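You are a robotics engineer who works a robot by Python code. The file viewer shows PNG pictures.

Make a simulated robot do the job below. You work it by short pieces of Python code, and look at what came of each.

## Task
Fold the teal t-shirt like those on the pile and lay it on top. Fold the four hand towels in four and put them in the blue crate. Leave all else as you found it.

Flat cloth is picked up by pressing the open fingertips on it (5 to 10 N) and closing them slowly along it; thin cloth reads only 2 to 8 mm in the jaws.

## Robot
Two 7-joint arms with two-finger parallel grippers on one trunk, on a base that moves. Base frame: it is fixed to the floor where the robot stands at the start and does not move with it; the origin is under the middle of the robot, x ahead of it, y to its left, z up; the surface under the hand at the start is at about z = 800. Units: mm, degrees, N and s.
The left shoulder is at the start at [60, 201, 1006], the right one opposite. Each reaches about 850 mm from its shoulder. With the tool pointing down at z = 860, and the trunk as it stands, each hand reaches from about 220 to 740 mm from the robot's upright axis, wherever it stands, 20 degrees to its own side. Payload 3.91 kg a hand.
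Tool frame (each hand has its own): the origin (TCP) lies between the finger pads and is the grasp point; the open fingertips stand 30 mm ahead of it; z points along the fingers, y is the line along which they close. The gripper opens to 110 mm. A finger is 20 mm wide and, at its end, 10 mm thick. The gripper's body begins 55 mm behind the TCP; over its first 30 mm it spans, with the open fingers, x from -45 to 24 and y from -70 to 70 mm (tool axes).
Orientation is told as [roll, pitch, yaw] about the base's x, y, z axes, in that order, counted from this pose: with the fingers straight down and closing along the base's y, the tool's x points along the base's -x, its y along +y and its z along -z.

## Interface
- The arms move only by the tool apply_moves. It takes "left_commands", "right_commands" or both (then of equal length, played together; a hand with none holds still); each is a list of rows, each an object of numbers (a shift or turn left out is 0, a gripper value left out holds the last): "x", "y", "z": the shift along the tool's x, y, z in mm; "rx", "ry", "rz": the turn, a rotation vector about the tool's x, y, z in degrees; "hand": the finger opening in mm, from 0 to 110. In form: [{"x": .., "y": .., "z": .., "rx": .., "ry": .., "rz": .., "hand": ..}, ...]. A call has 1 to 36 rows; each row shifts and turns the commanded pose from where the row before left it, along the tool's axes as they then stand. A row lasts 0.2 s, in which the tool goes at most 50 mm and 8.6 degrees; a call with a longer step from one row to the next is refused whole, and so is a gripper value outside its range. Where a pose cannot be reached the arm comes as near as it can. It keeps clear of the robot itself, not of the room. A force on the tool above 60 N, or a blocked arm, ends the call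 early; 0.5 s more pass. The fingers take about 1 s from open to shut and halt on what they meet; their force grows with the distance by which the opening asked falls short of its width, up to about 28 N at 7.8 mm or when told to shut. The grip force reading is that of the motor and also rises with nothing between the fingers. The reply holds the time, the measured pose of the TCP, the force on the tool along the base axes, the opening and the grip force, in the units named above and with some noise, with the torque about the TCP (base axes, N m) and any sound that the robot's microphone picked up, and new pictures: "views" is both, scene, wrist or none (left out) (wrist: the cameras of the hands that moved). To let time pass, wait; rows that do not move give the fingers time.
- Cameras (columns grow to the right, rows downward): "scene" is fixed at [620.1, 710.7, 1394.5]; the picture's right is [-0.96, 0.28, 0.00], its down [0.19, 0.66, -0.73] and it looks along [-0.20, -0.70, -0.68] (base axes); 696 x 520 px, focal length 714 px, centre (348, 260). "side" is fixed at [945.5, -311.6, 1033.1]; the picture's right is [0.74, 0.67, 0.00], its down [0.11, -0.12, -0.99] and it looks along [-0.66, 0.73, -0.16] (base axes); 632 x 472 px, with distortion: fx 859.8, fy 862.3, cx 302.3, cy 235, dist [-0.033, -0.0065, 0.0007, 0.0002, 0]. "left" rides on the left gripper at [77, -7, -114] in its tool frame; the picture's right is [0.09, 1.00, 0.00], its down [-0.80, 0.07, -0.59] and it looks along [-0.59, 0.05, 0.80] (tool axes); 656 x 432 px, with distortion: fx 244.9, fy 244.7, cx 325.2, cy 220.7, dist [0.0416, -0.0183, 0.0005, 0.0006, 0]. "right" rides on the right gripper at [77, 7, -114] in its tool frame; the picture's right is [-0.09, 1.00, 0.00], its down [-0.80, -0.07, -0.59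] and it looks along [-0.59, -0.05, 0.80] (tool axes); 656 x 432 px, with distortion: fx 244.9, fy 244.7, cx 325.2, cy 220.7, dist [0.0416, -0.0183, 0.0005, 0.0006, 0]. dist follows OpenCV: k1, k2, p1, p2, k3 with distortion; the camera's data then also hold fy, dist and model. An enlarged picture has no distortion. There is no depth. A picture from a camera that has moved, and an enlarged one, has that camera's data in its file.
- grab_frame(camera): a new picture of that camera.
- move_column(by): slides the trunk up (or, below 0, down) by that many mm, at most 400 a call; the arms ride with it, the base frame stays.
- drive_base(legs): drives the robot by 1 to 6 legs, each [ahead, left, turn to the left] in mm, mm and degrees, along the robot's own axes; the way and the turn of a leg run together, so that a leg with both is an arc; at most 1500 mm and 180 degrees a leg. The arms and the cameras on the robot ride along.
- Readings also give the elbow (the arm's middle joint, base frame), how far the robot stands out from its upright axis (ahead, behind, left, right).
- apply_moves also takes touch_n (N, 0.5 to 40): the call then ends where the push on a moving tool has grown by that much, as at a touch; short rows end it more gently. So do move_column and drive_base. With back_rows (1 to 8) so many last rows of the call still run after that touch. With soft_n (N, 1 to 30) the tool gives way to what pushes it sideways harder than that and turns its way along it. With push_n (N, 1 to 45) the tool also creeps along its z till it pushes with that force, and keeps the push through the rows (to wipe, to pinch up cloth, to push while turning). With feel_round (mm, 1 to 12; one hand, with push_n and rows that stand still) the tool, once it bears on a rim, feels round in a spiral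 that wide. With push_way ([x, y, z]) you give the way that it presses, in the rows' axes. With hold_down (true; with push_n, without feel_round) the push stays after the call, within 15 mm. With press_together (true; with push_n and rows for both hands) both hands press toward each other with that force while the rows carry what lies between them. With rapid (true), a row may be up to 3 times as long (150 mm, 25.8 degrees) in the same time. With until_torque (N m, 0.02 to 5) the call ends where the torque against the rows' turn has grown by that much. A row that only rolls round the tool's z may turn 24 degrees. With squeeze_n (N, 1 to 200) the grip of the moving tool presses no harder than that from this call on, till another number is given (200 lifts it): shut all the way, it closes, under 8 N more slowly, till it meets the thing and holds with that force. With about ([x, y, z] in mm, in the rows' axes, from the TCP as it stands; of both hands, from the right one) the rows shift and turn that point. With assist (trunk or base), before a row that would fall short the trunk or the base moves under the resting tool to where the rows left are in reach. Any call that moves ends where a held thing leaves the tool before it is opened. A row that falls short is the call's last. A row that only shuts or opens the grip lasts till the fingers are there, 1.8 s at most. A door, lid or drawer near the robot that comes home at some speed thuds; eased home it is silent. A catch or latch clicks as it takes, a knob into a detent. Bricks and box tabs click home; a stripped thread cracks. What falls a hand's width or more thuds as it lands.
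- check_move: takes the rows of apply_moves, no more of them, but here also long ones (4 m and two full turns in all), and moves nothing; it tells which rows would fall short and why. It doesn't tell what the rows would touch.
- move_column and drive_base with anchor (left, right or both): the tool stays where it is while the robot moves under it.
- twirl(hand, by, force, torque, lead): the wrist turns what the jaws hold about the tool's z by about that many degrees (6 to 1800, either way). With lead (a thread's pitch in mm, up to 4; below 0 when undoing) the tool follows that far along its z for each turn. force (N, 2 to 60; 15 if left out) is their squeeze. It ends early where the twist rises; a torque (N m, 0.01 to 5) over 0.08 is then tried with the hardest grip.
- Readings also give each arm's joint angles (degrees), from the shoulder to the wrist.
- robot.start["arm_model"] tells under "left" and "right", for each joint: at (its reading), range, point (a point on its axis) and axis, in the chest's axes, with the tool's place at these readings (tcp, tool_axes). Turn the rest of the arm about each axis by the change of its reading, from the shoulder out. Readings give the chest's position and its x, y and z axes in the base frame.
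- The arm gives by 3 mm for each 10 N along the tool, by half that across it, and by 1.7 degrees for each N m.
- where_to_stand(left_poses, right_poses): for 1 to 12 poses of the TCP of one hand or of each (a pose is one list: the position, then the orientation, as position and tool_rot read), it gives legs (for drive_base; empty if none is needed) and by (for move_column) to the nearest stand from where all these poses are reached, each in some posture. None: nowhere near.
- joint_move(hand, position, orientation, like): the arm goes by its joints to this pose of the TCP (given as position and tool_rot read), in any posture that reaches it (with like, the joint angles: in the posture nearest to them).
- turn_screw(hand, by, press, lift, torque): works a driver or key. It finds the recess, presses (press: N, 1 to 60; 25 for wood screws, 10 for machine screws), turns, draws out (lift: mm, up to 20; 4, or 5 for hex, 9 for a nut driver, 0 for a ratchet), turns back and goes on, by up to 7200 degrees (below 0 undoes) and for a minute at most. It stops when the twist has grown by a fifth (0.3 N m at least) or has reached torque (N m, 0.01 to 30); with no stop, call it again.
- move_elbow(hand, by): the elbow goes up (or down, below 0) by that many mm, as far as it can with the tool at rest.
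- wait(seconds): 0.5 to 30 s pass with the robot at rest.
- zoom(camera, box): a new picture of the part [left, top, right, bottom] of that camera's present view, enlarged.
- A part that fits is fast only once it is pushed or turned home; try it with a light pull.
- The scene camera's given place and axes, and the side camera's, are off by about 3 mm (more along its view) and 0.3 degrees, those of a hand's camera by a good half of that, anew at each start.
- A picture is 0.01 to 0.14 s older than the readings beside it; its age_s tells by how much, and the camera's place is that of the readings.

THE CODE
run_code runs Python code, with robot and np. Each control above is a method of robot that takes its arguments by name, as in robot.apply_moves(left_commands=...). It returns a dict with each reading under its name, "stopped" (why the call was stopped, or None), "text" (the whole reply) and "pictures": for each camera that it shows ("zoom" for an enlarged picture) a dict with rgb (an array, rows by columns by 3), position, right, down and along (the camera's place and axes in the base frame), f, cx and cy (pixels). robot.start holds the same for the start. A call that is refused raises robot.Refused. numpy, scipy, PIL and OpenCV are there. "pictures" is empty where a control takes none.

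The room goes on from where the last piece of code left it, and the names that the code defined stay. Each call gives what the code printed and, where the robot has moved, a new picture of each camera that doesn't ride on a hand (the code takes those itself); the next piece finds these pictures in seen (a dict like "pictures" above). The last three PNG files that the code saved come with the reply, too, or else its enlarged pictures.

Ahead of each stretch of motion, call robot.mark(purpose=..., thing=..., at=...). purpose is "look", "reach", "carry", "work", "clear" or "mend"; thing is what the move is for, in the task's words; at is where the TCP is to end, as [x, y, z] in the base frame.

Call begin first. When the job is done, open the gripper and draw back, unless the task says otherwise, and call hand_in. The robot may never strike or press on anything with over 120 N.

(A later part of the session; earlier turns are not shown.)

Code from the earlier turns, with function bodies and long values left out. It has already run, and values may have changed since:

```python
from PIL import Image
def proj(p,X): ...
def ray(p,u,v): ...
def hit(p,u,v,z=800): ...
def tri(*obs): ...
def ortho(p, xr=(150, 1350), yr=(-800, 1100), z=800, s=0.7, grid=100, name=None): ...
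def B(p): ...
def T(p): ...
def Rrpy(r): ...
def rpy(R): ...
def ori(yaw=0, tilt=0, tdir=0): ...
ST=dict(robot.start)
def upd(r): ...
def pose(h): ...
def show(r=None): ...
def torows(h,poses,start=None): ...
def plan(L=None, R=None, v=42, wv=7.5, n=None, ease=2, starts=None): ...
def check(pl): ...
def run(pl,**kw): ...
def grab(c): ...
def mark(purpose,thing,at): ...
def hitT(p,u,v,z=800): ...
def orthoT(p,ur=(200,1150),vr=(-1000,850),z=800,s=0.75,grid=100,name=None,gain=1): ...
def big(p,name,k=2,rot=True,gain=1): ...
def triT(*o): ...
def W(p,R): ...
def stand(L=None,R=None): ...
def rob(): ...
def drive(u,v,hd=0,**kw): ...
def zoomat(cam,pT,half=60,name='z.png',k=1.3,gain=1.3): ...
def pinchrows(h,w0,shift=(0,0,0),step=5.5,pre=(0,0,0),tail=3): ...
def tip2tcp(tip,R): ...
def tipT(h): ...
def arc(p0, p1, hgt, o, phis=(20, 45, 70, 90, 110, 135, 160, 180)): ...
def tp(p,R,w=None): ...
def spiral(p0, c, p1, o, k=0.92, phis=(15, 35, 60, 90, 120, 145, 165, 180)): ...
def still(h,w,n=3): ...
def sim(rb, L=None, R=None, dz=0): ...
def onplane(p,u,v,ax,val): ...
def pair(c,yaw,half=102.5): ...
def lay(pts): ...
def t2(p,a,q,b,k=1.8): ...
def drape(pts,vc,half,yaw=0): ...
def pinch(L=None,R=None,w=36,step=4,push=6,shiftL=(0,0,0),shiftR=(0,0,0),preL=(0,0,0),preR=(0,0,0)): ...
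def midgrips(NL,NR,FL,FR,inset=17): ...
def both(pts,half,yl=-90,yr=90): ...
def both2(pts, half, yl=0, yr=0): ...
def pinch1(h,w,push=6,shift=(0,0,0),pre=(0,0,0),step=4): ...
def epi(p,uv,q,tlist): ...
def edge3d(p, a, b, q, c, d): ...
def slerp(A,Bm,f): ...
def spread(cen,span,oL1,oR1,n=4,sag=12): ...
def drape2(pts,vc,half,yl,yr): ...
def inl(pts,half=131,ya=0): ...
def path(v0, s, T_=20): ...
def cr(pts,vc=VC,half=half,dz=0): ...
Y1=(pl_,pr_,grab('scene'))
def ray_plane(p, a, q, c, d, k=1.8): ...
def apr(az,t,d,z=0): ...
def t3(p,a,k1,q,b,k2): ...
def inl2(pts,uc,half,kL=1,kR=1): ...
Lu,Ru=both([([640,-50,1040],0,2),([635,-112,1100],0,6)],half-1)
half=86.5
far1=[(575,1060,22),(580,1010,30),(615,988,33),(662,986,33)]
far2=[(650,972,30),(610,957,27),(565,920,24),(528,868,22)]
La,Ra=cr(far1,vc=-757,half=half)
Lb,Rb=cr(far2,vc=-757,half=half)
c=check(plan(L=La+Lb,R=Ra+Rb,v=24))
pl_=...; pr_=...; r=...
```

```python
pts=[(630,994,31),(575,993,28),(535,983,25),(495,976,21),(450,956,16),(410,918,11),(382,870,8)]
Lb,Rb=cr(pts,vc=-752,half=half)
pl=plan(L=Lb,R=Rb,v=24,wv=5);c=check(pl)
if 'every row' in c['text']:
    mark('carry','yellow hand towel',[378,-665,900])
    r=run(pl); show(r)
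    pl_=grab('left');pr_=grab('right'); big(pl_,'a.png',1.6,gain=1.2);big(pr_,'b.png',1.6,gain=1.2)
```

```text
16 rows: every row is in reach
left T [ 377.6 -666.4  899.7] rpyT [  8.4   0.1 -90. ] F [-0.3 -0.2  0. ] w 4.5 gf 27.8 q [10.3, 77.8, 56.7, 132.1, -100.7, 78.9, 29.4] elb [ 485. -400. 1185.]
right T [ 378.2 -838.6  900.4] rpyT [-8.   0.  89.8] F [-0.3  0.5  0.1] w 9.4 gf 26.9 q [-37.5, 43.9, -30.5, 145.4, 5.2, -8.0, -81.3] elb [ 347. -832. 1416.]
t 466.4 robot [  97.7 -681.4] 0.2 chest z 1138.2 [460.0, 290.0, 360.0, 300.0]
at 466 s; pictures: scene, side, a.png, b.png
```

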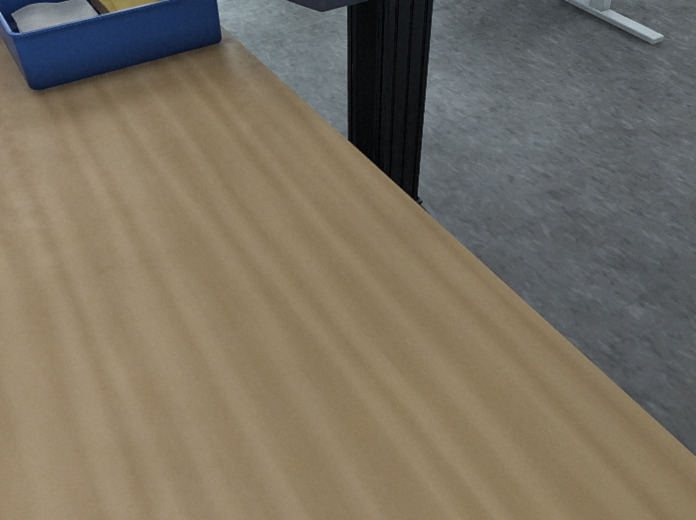

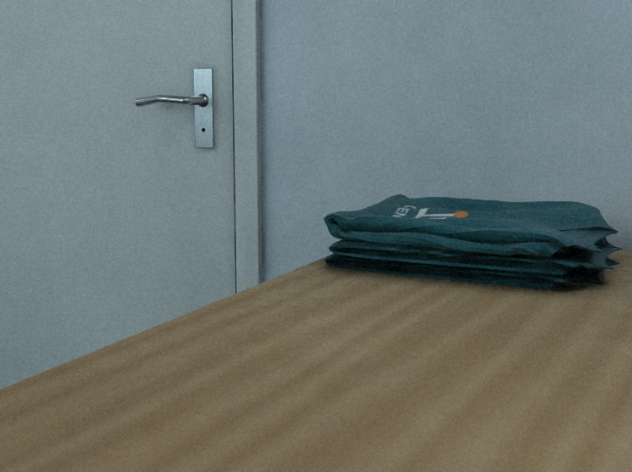

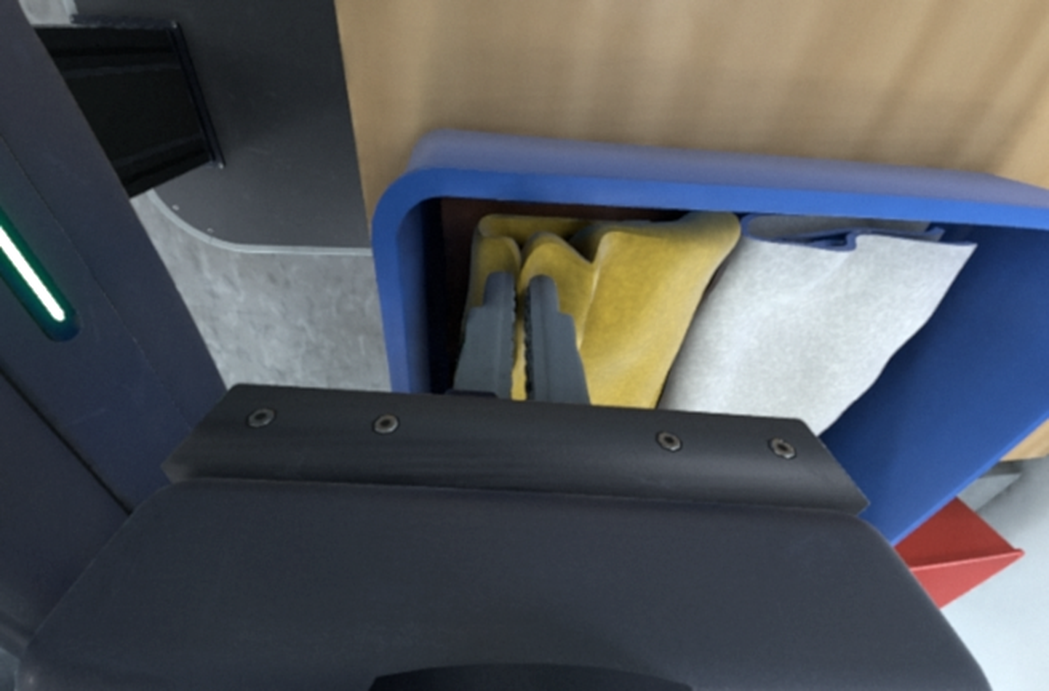

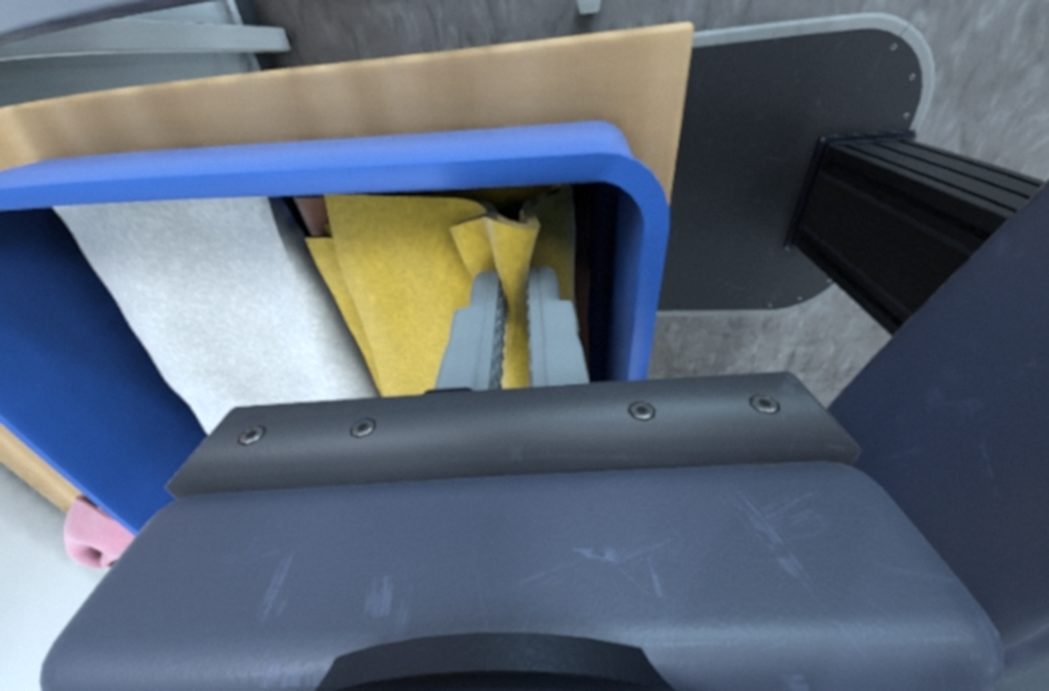

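```python
La,Ra=cr([(379,871,8)],vc=-752,half=half)
La=[(La[0][0],La[0][1],28)];Ra=[(Ra[0][0],Ra[0][1],28)]
Lb,Rb=cr([(378,905,7),(400,965,4)],vc=-752,half=half)
Lb+=[tp([520,-610,1040],ori(-65),36)];Rb+=[tp([510,-820,1040],ori(70),36)]
c=check(plan(L=La+Lb,R=Ra+Rb,v=30))
if 'every row' in c['text']:
    mark('clear','yellow hand towel',[520,-610,1070])
    r=run(plan(L=La,R=Ra,n=3))
    r=run(plan(L=Lb,R=Rb,v=32)); show(r)
    pl_=grab('left');pr_=grab('right'); big(pl_,'a.png',1.6,gain=1.2)
    zr=zoomat('right',[430,-760,860],half=130,name='b.png',k=1.6,gain=1.2)
    zl=zoomat('left',[430,-750,860],half=130,name='c.png',k=1.6,gain=1.2)
```

```text
11 rows: every row is in reach
left T [ 520.  -609.8 1069.6] rpyT [  0.1   0.1 -64.9] F [-0.2 -0.1 -0.5] w 35.3 gf 0.0 q [23.6, 60.1, 79.3, 103.3, -68.2, 93.5, 8.5] elb [ 429. -312. 1257.]
right T [ 509.1 -818.1 1070.1] rpyT [ 0.   0.1 70.4] F [-0.  -0.1  0. ] w 35.7 gf 0.1 q [-62.0, 35.3, -59.7, 109.1, 12.2, 54.5, -70.8] elb [ 253. -815. 1457.]
t 470.4 robot [  97.7 -681.3] 0.2 chest z 1138.6 [480.0, 290.0, 430.0, 300.0]
at 470 s; pictures: scene, side, a.png, b.png, c.png
```

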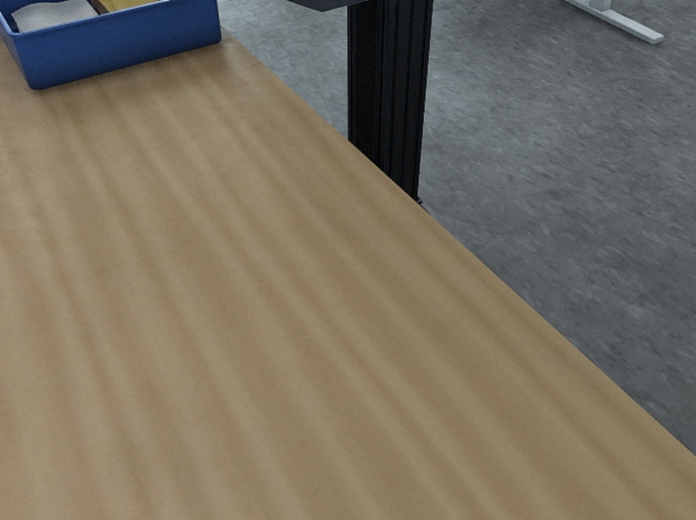

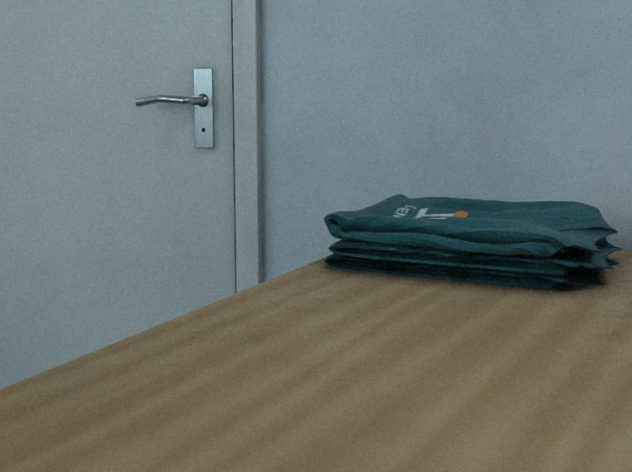

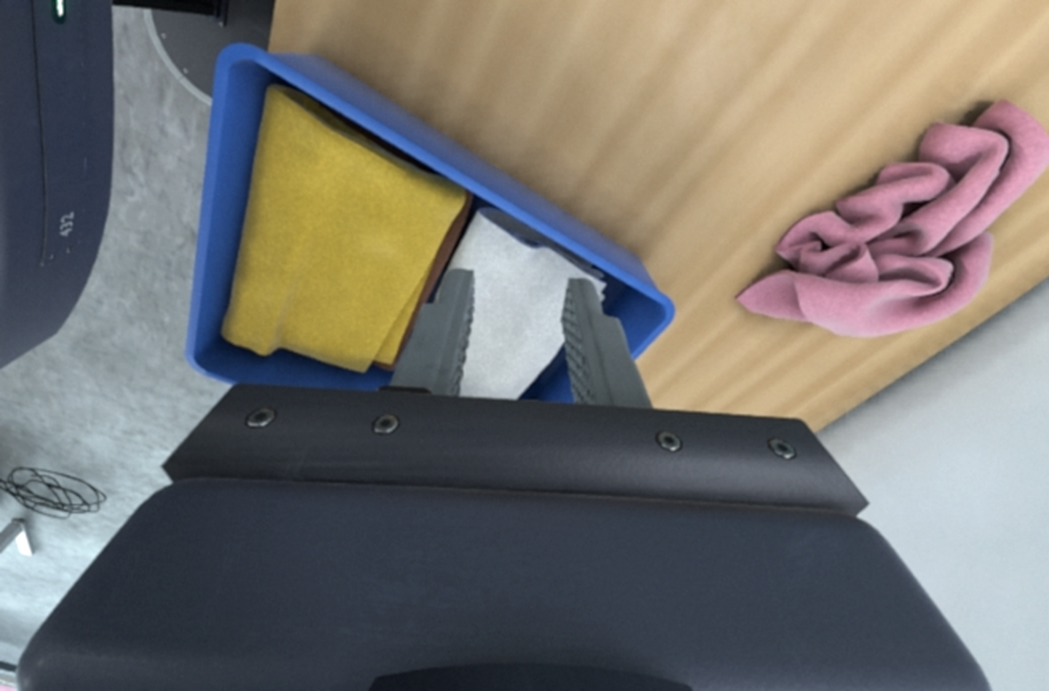

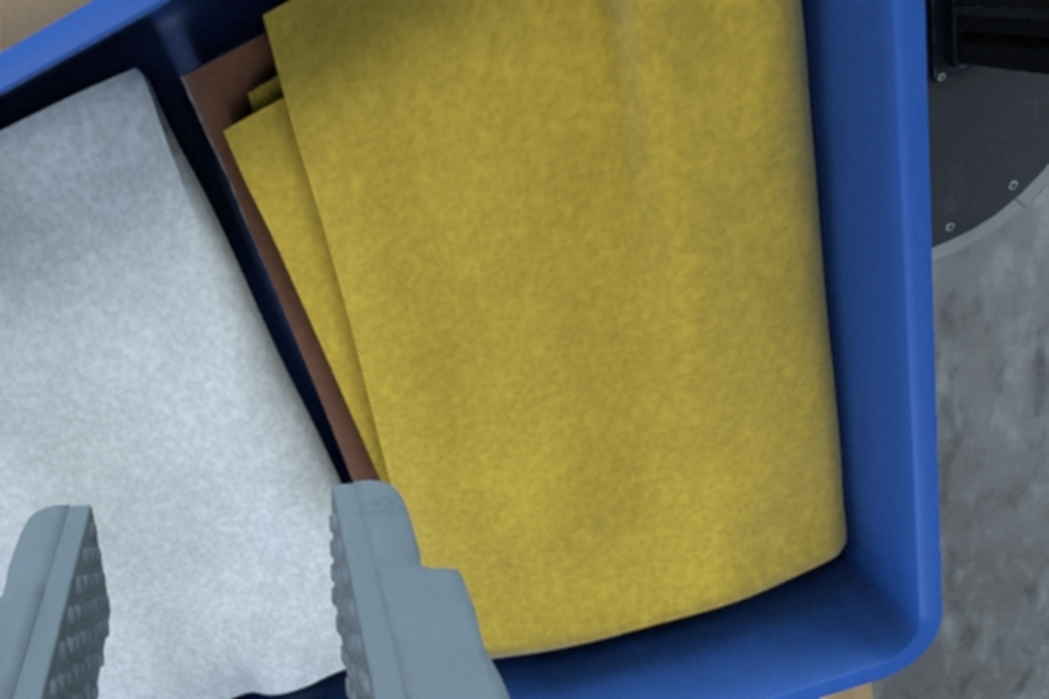

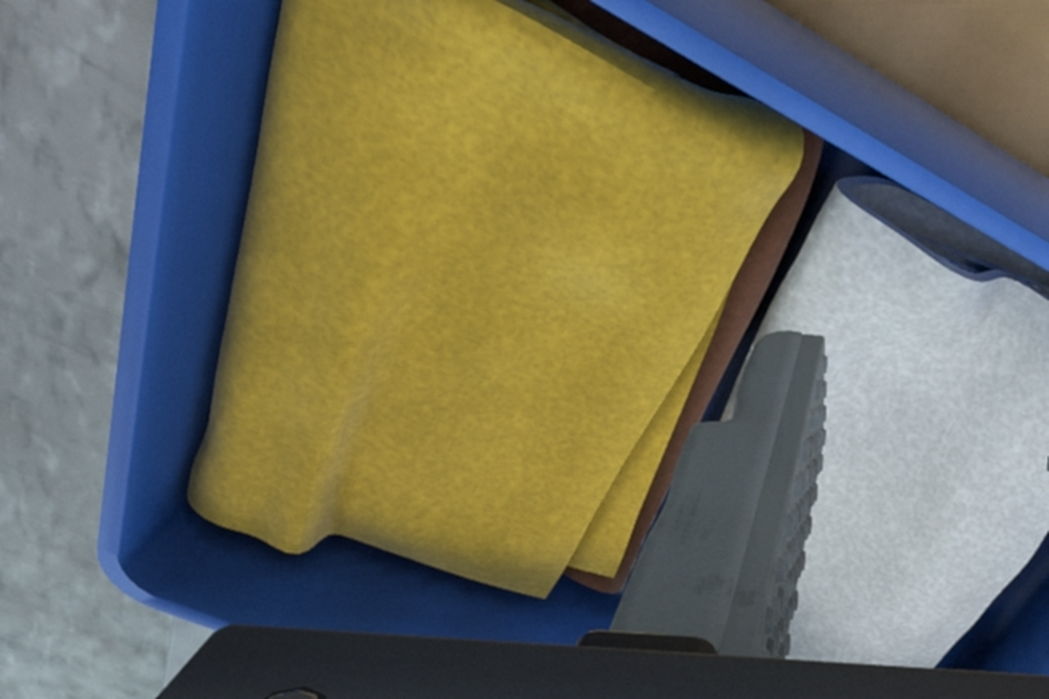

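```python
PK2=zoomat('left',[880,-500,830],half=115,name='c.png',k=1.8,gain=1.1)
mark('reach','pink hand towel',[590,-520,1070])
r=drive(175,-380,0); show(r)
PK3=zoomat('left',[880,-490,830],half=115,name='a.png',k=1.8,gain=1.1)
PK4=zoomat('right',[880,-490,830],half=125,name='b.png',k=1.8,gain=1.1)
```

```text
STOPPED stopped in leg 1: the robot was blocked (trunk on something outside, right, 0.90 m up); the commanded pose is now the measured one
STOPPED stopped in leg 1: the robot was blocked (trunk on something outside, right, 0.90 m up); the commanded pose is now the measured one
left T [ 574.  -398.8 1069.2] rpyT [  0.   0. -65.] F [-0.6  0.3 -0.8] w 35.3 gf 0.0 q [23.5, 60.1, 79.2, 103.3, -68.2, 93.5, 8.5] elb [ 483. -102. 1257.]
right T [ 563.1 -606.5 1070.3] rpyT [ 0.   0.2 70.4] F [-0.1  0.1  0. ] w 35.7 gf 0.1 q [-62.0, 35.3, -59.7, 109.1, 12.2, 54.5, -70.8] elb [ 306. -605. 1457.]
t 478.5 robot [ 157.3 -473.8] -0.1 chest z 1138.5 [480.0, 290.0, 440.0, 290.0]
at 479 s; pictures: scene, side, c.png, a.png, b.png
```

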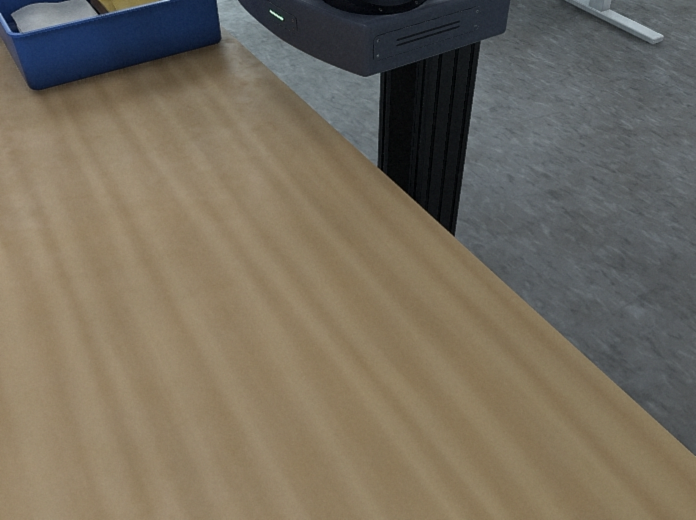

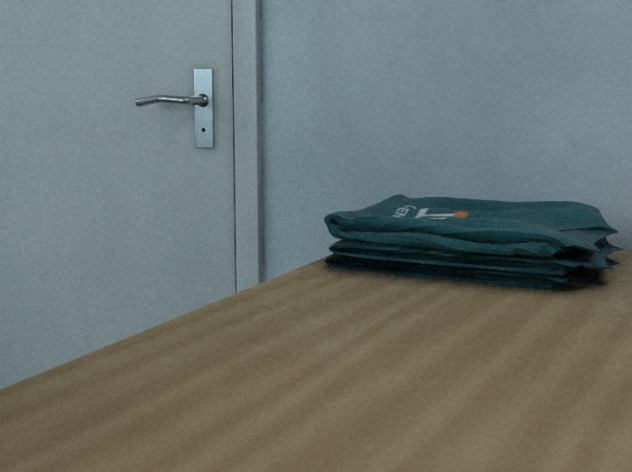

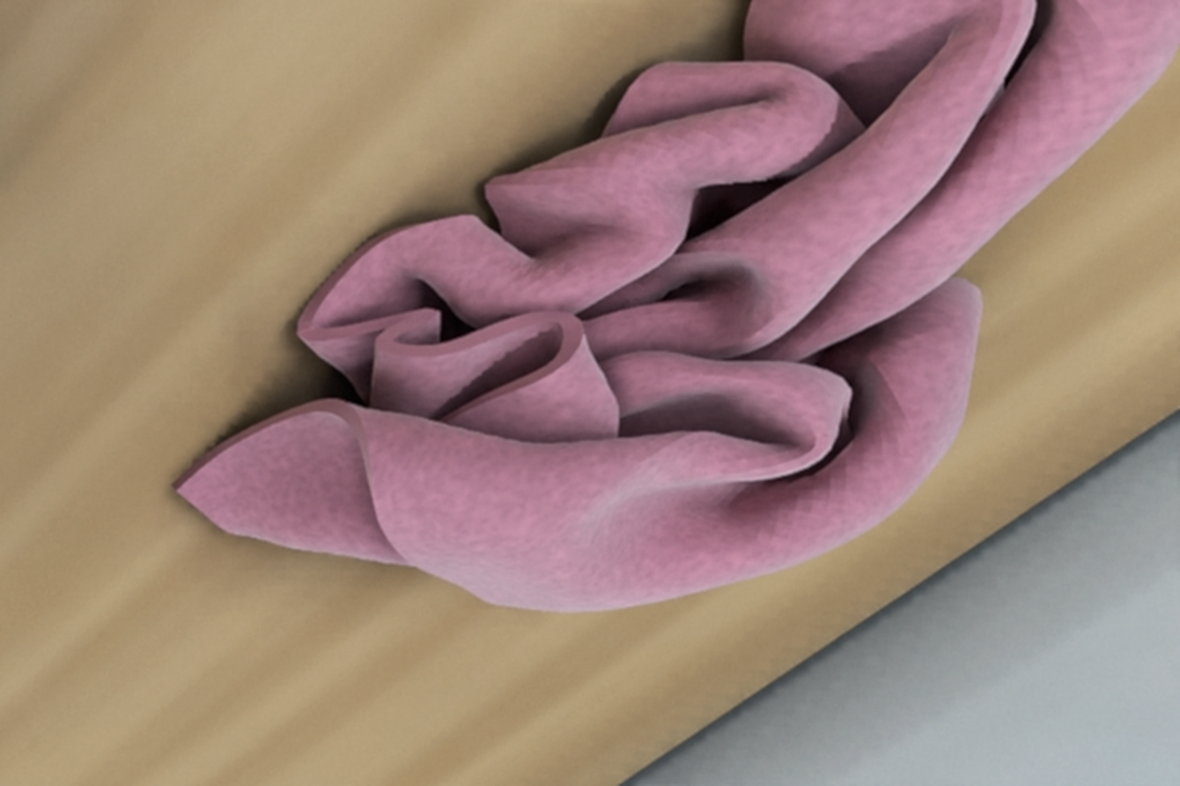

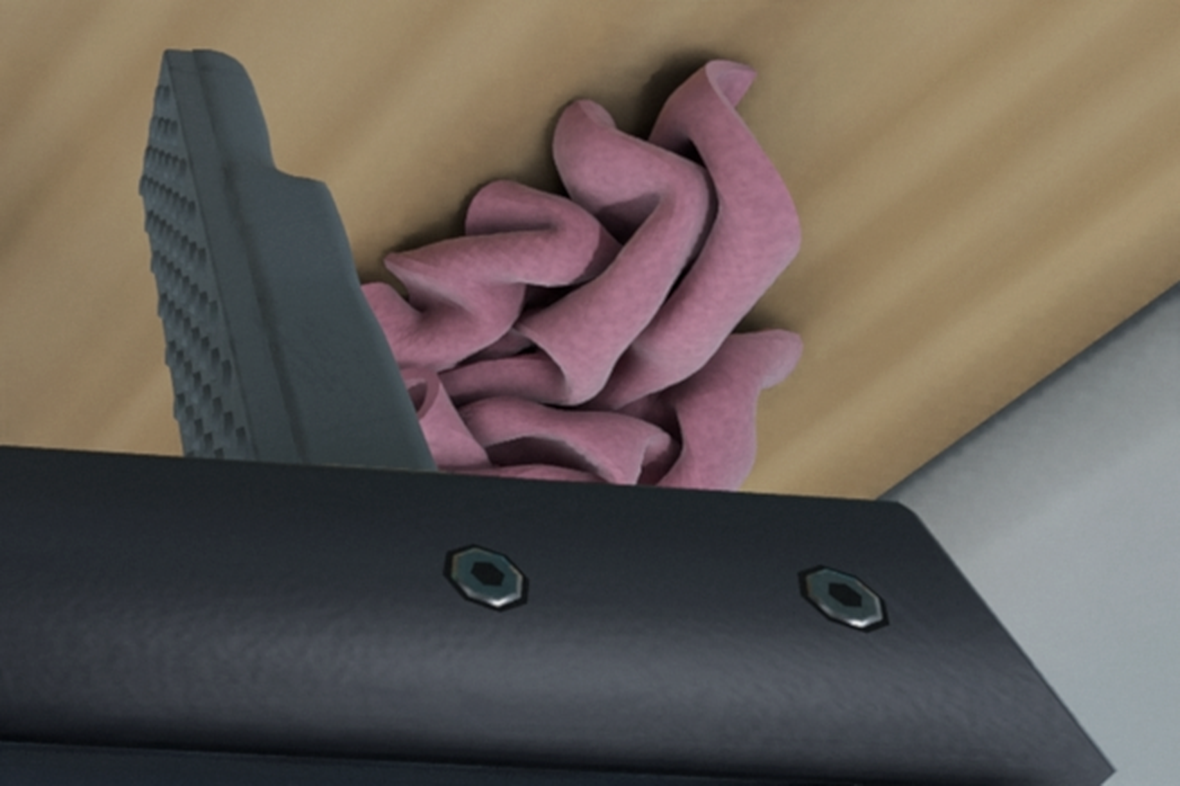

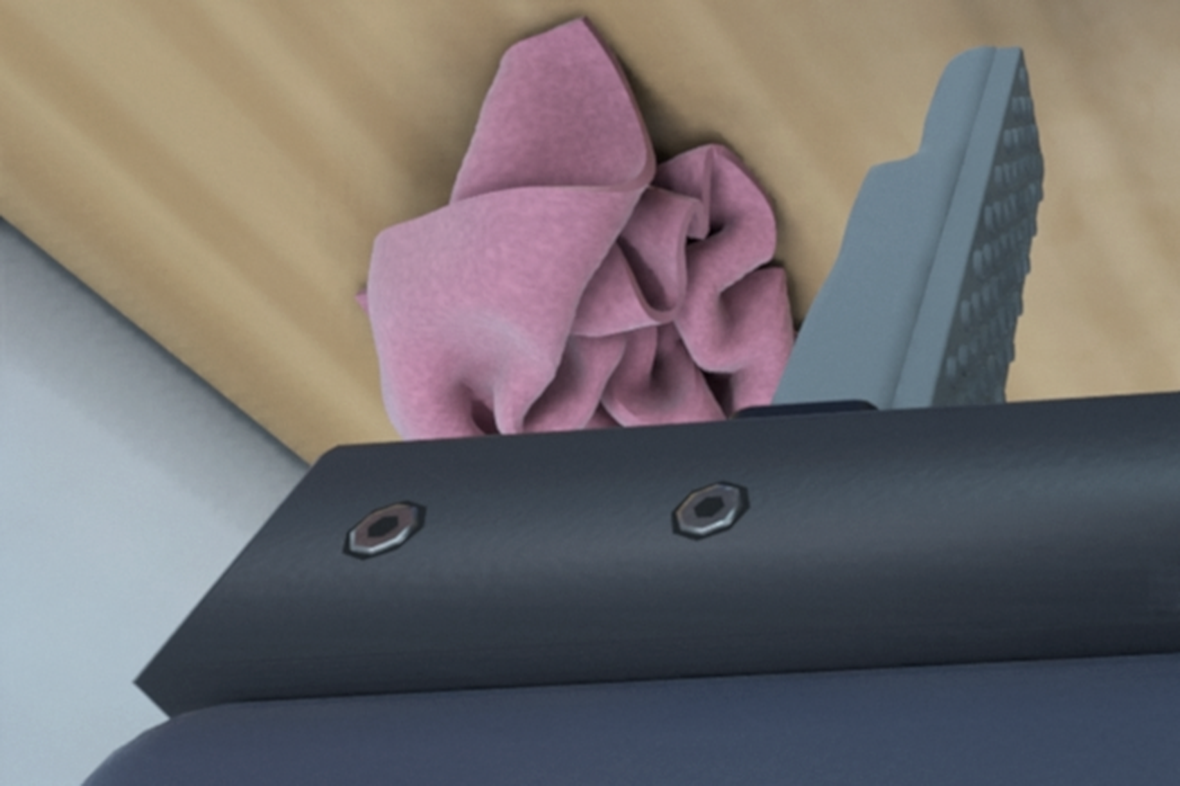

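```python
print(r['text'])
ps_=grab('scene');old=Y1[2]
a=old['rgb'][0:110,0:260].astype(float);b=ps_['rgb'][0:110,0:260].astype(float)
im=np.clip(np.vstack([a,b])*1.4,0,255).astype(np.uint8);Image.fromarray(im).resize((260*4,220*4),Image.LANCZOS).save('a.png')
pr_=grab('right');pl_=grab('left');big(pr_,'b.png',1.6)
orthoT(pl_,(250,720),(-950,-530),z=902,s=2,grid=50,name='c.png',gain=1.3)
```

```text
time_s: 478.5
left_position: [659.3, -232.1, 1069.2]
left_tool_rot: [0.0, 0.0, -49.6]
left_contact_force: [-0.6, 0.1, -0.8]
left_moment: [0.0, -0.06, 0.01]
left_grip_width: 35.3
left_grip_force: 0.0
left_joint angles: [23.5, 60.1, 79.2, 103.3, -68.2, 93.5, 8.5]
left_elbow: [493.0, 30.0, 1257.0]
right_position: [703.9, -435.2, 1070.3]
right_tool_rot: [0.0, 0.2, 85.8]
right_contact_force: [-0.1, 0.1, 0.0]
right_moment: [-0.02, 0.0, 0.01]
right_grip_width: 35.7
right_grip_force: 0.1
right_joint angles: [-62.0, 35.3, -59.7, 109.1, 12.2, 54.5, -70.8]
right_elbow: [456.0, -502.0, 1457.0]
trunk travel left (down, up): [-583.0, 7.0]
robot x, y, heading: [277.5, -415.0, 15.3]
stands out: [480.0, 290.0, 440.0, 290.0]
chest position: [276.1, -411.4, 1138.5]
chest axes: [[0.9639, 0.2663, -0.0018], [-0.2663, 0.9639, -0.0014], [0.0014, 0.0018, 1.0]]
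stops so far: 2
stopped in leg 1: the robot was blocked (trunk on something outside, right, 0.90 m up); the commanded pose is now the measured one
at 479 s; pictures: a.png, b.png, c.png
```

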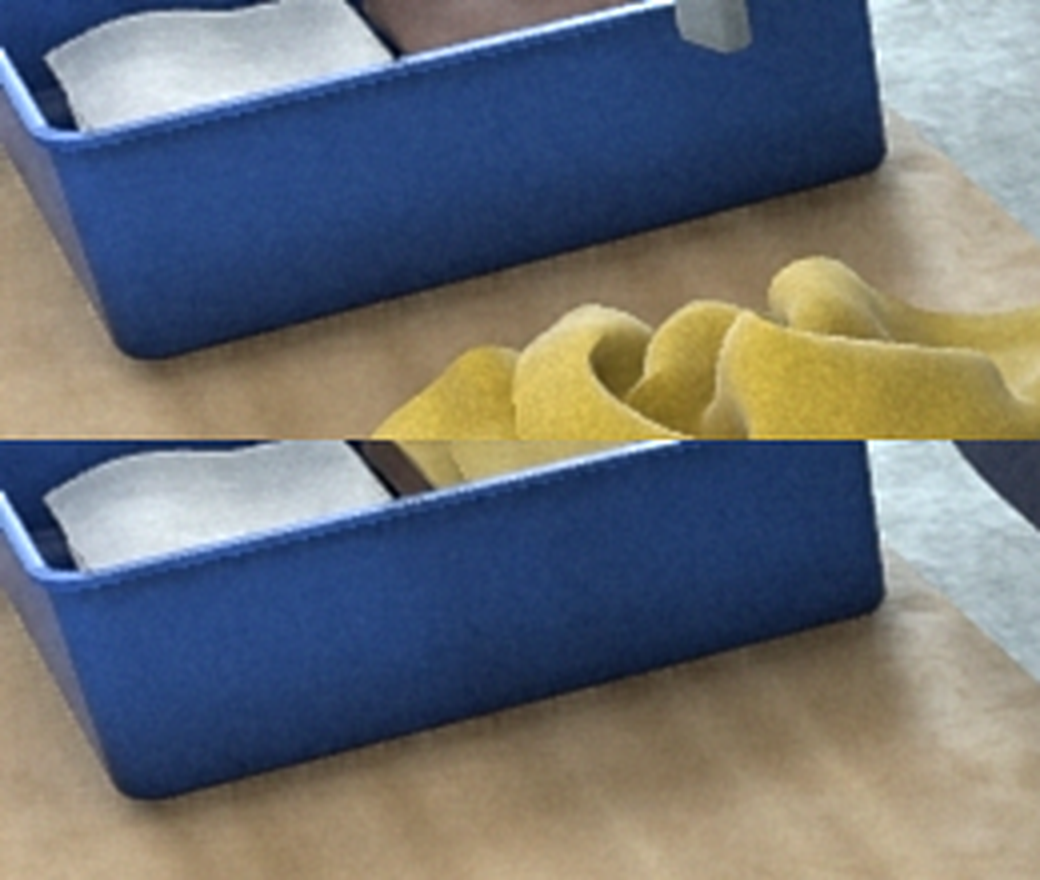

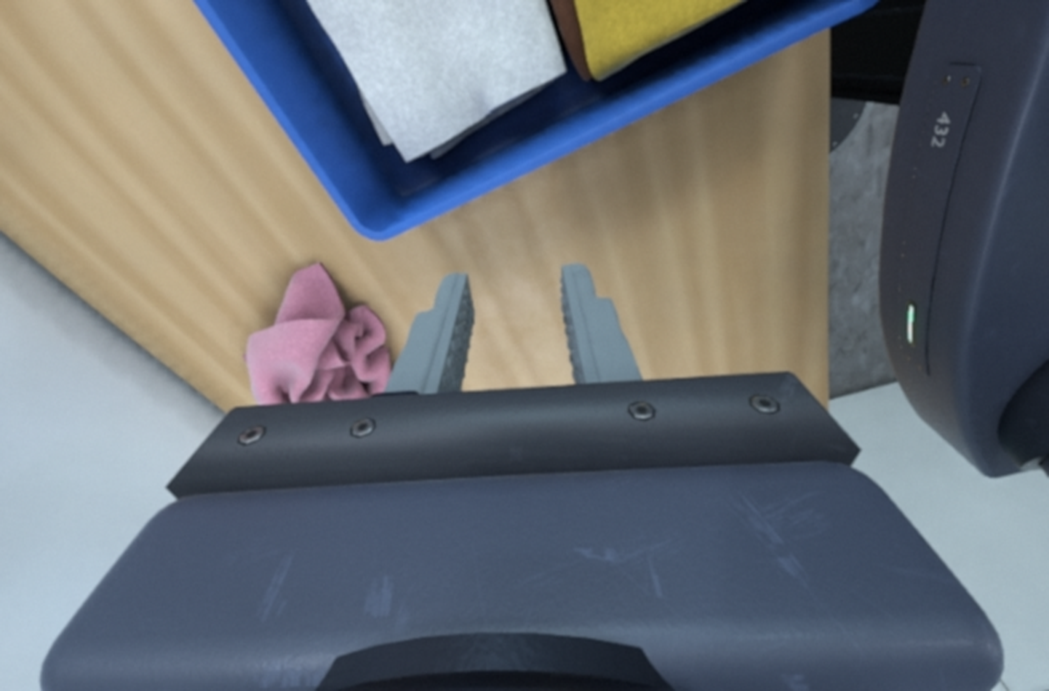

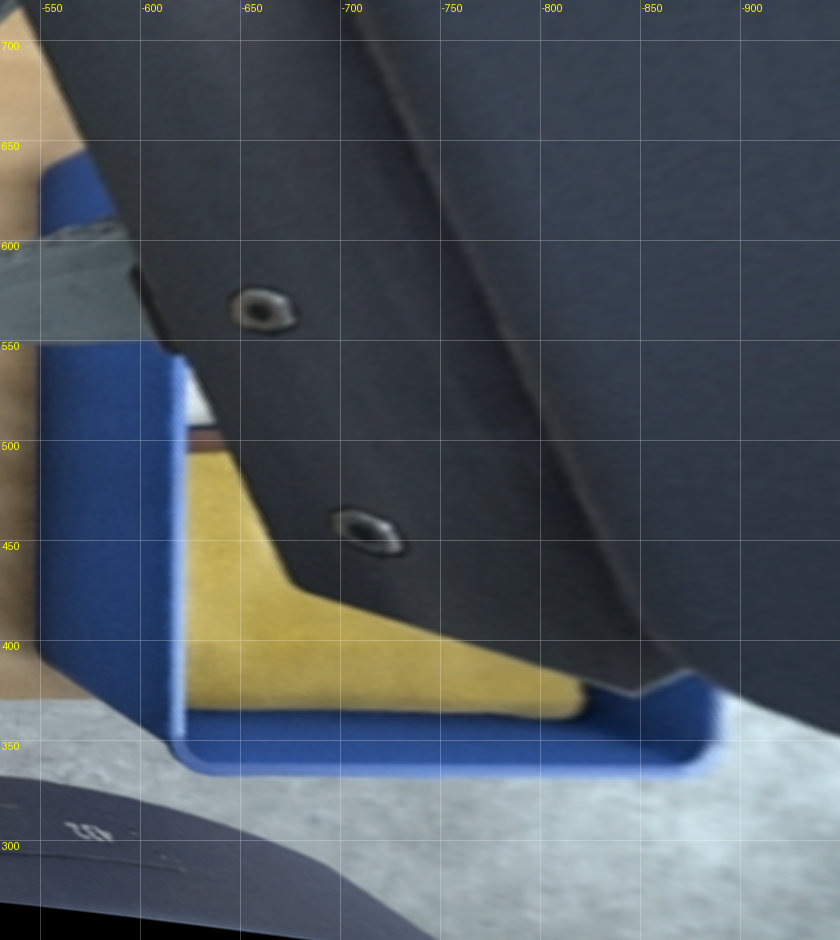

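```python
print('P1',t2(PK2,(175,488),PK4,(583,18)))
print('bend',t2(PK2,(224,532),PK4,(505,52)))
print('top',t2(PK2,(345,402),PK4,(650,182)))
print('edge2 end',t2(PK2,(405,563),PK4,(450,203)))
print('inner corner?',t2(PK2,(438,312),PK4,(700,235)),t2(PK2,(299,332),PK4,(720,146)))
print('P2',t2(PK3,(757,70),PK3,(757,70)) if 0 else [hitT(PK3,757/1.8,70/1.8,z).round() for z in(805,830,860)])
z1=zoomat('right',[810,-590,820],half=55,name='a.png',k=1.8,gain=1.1)
orthoT(PK4,(740,960),(-680,-480),z=805,s=4,grid=25,name='b.png',gain=1.2)
orthoT(PK2,(740,960),(-680,-480),z=805,s=4,grid=25,name='c.png',gain=1.2)
```

```text
P1 (array([ 802.5, -608.2,  784.1]), array([1.4, 1.4]))
bend (array([ 833.1, -611. ,  786.6]), array([1., 1.]))
top (array([ 800.5, -554.4,  816.6]), array([0., 0.]))
edge2 end (array([ 859.9, -581.8,  828.2]), array([2.2, 2.2]))
inner corner? (array([ 812.6, -520.5,  799.7]), array([1.4, 1.4])) (array([ 785.8, -547. ,  792.1]), array([1.8, 1.8]))
P2 [array([ 844., -373.,  805.]), array([ 823., -370.,  830.]), array([ 799., -367.,  860.])]
at 479 s; pictures: a.png, b.png, c.png
```

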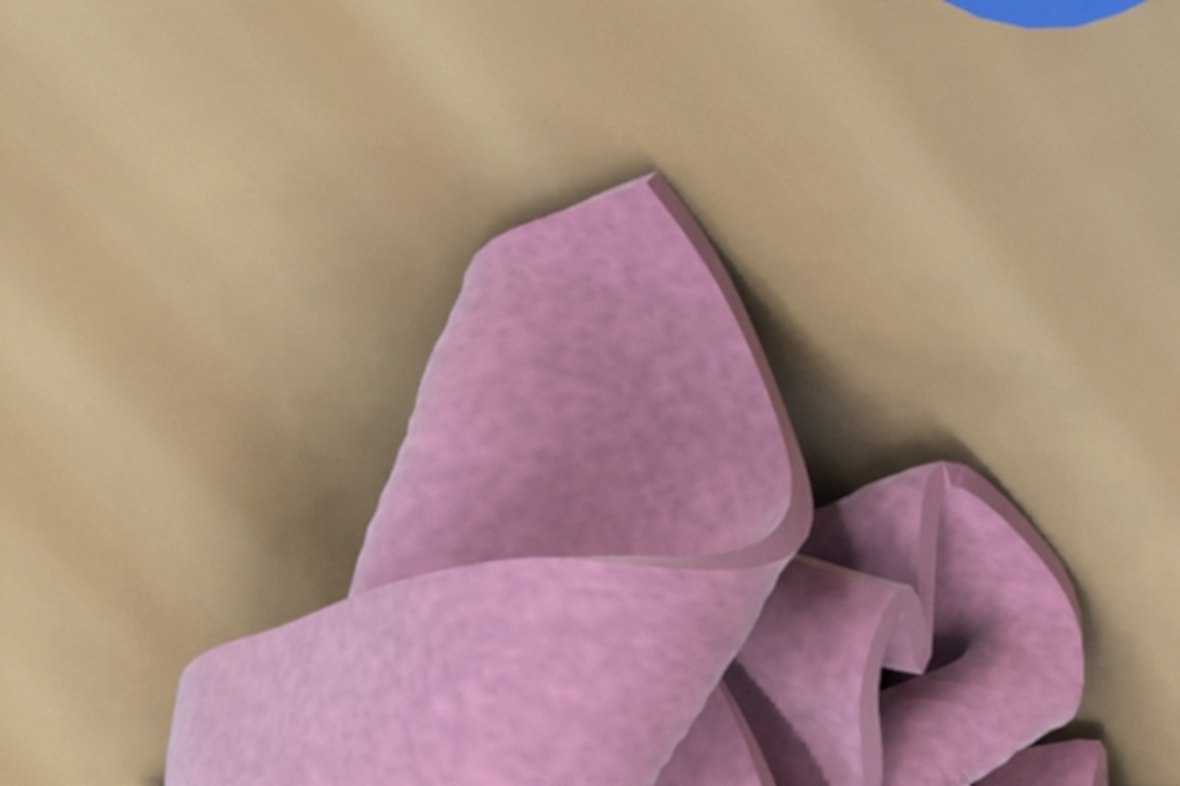

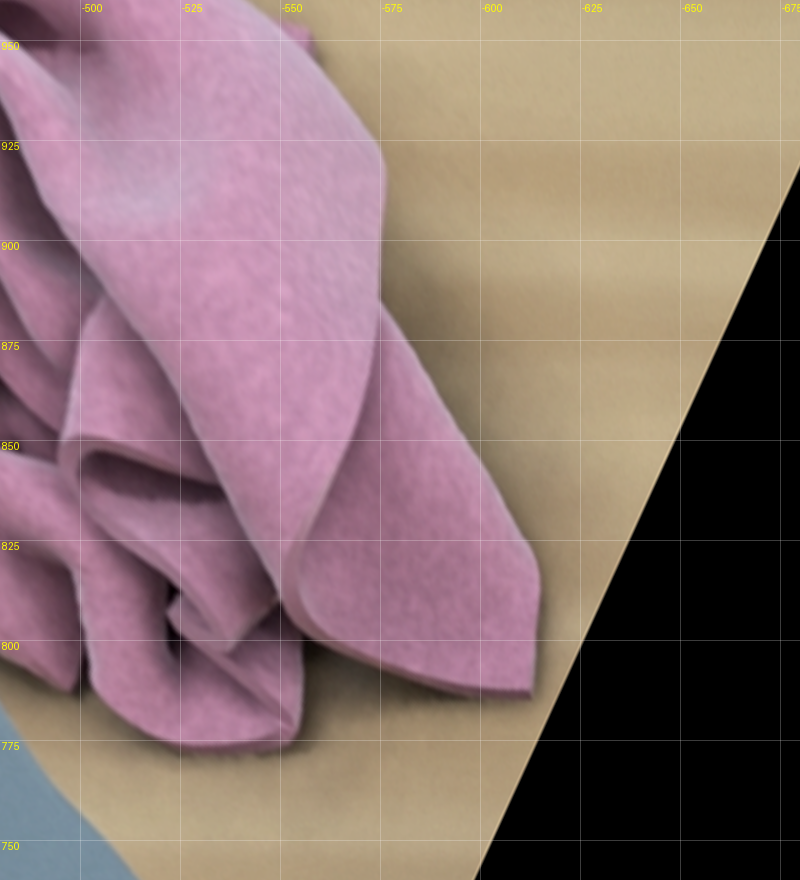

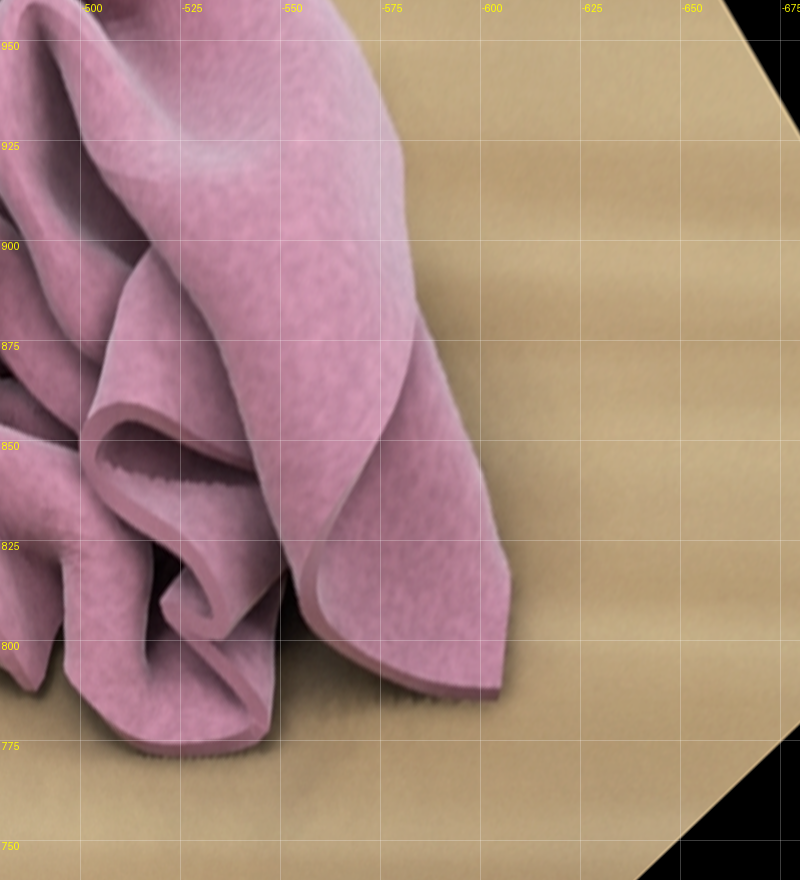

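```python
pl=plan(L=[tp([720,-360,1000],ori(-65),40),tp([805,-355,925],ori(-65,8,0),40)]);c=check(pl)
if 'every row' in c['text']:
    mark('reach','pink hand towel',[801,-355,955])
    r=run(pl); show(r)
    pl_=grab('left');big(pl_,'a.png',1.6)
    PK5=zoomat('left',[850,-390,825],half=90,name='b.png',k=1.8,gain=1.1)
```

```text
9 rows: every row is in reach
left T [ 800.8 -356.1  955. ] rpyT [  7.   -3.3 -65.2] F [-0.5 -0.1 -0.3] w 40.6 gf 0.0 q [16.8, 78.3, 65.4, 60.1, -87.8, 82.0, -24.6] elb [ 531. -157. 1170.]
right T [ 563.  -607.8 1070.1] rpyT [-0.   0.1 70.3] F [-0.1 -0.1  0. ] w 35.7 gf 0.0 q [-62.1, 35.2, -59.8, 109.2, 12.2, 54.4, -70.8] elb [ 306. -606. 1457.]
t 480.8 robot [ 157.1 -473.8] -0.1 chest z 1138.4 [700.0, 290.0, 390.0, 300.0]
at 481 s; pictures: scene, side, a.png, b.png
```

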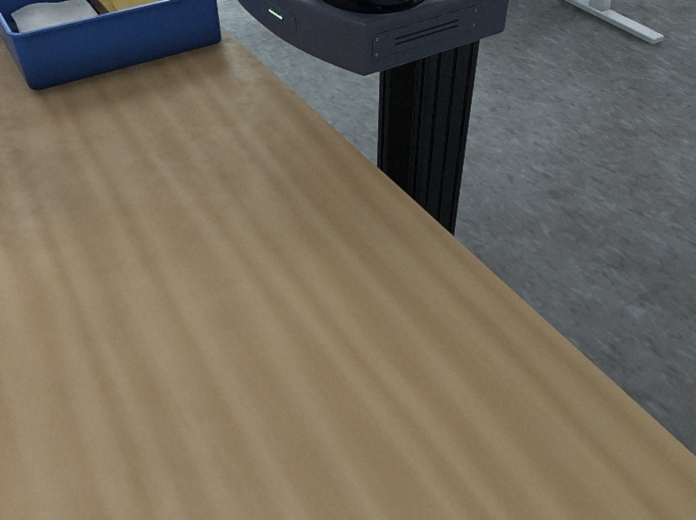

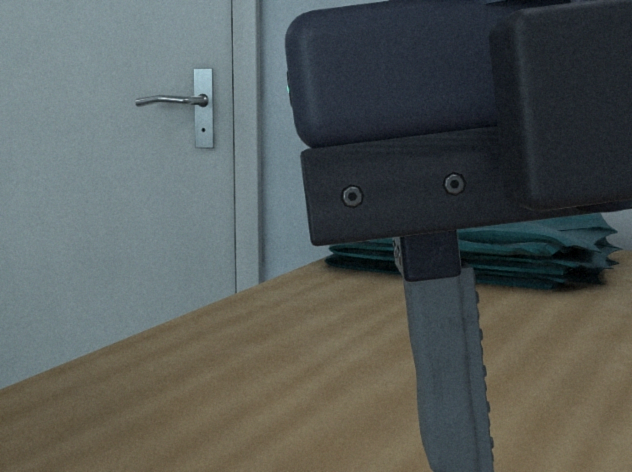

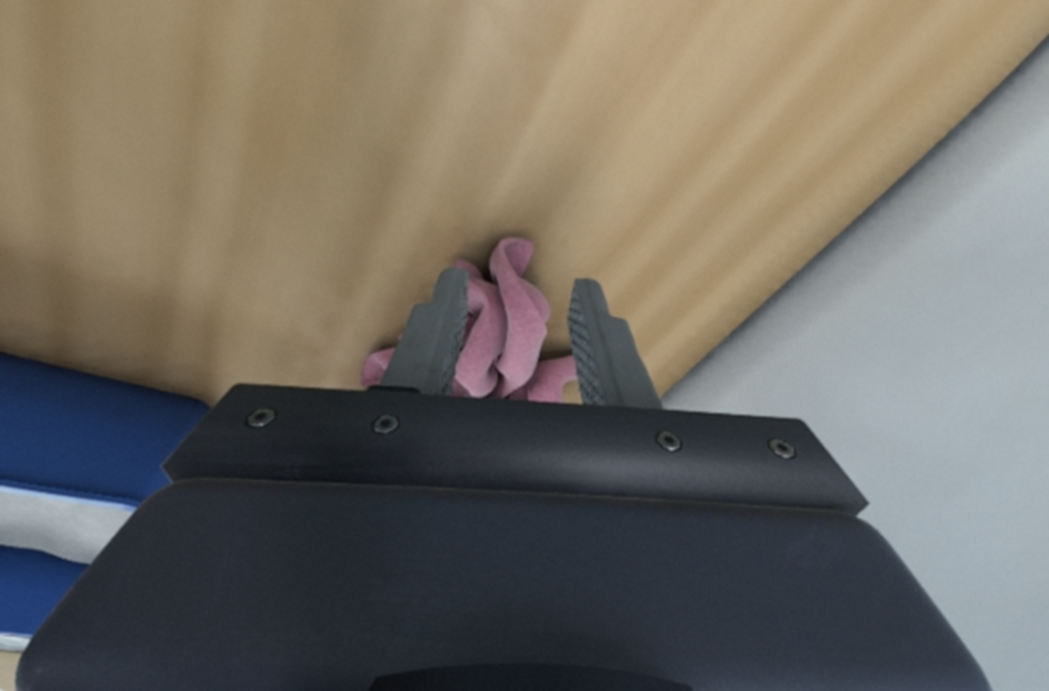

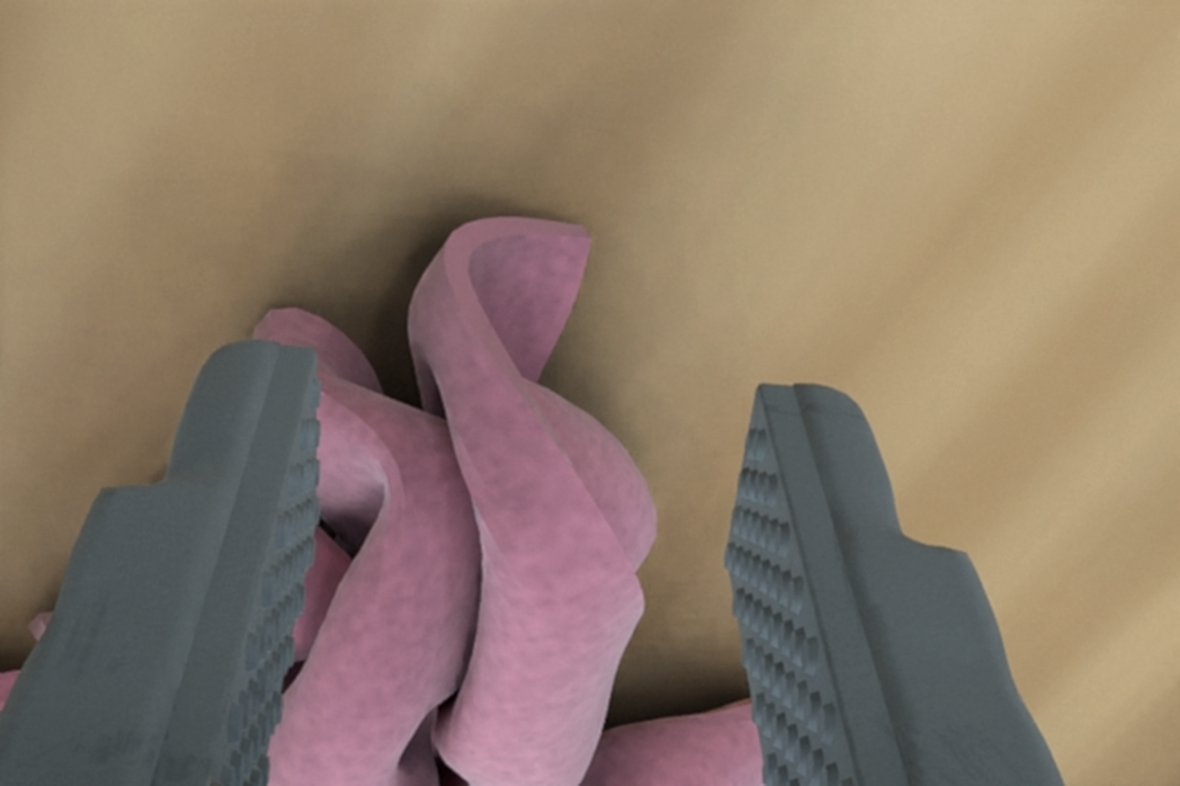

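```python
Z3=PK3
big(PK3,'tmp.png',1.8,gain=1.1); Image.open('tmp.png').crop((620,30,860,270)).resize((960,960),Image.LANCZOS).save('a.png')
print('corner',t2(PK5,(590,232),PK3,(757,70)))
# epipolar matching of the rim: rim points in PK5 against the rim polyline in PK3
rim3=np.array([(757,70),(742,63),(722,61),(708,66),(708,80),(718,95),(735,108),(765,150),(790,200),(800,235)],float)
def match(a,p,poly,q):
    best=None;out=[]
    S=np.vstack([np.linspace(poly[i],poly[i+1],20) for i in range(len(poly)-1)])
    es=[np.sum(np.abs(tri((p,a[0]/1.8,a[1]/1.8),(q,s[0]/1.8,s[1]/1.8))[1])) for s in S]
    for i in range(1,len(S)-1):
        if es[i]<=es[i-1] and es[i]<es[i+1] and es[i]<2: out.append((S[i].round(),t2(p,a,q,S[i])[0]))
    return out
for a in[(540,226),(490,225),(458,250),(470,295),(500,345),(525,378),(580,480),(635,572)]: print(a,match(a,PK5,rim3,PK3))
print(T(PK5['position']),T(PK3['position']))
```

```text
corner (array([ 841.7, -372. ,  806.7]), array([0.8, 0.8]))
(540, 226) [(array([722.,  61.]), array([ 835.8, -376.9,  798.9]))]
(490, 225) [(array([722.,  61.]), array([ 822.7, -375. ,  815.6]))]
(458, 250) [(array([708.,  73.]), array([ 818.9, -379.6,  819.7]))]
(470, 295) [(array([719.,  96.]), array([ 821.9, -382.4,  827.7]))]
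(500, 345) [(array([744., 121.]), array([ 826.4, -383.1,  839.2]))]
(525, 378) [(array([757., 139.]), array([ 831.4, -384.7,  843. ]))]
(580, 480) [(array([786., 192.]), array([ 843.4, -391.2,  855. ]))]
(635, 572) []
[ 746.13908385 -289.01890517 1063.9       ] [ 534.2369904  -332.30103534 1184.5       ]
at 481 s; pictures: tmp.png, a.png
```

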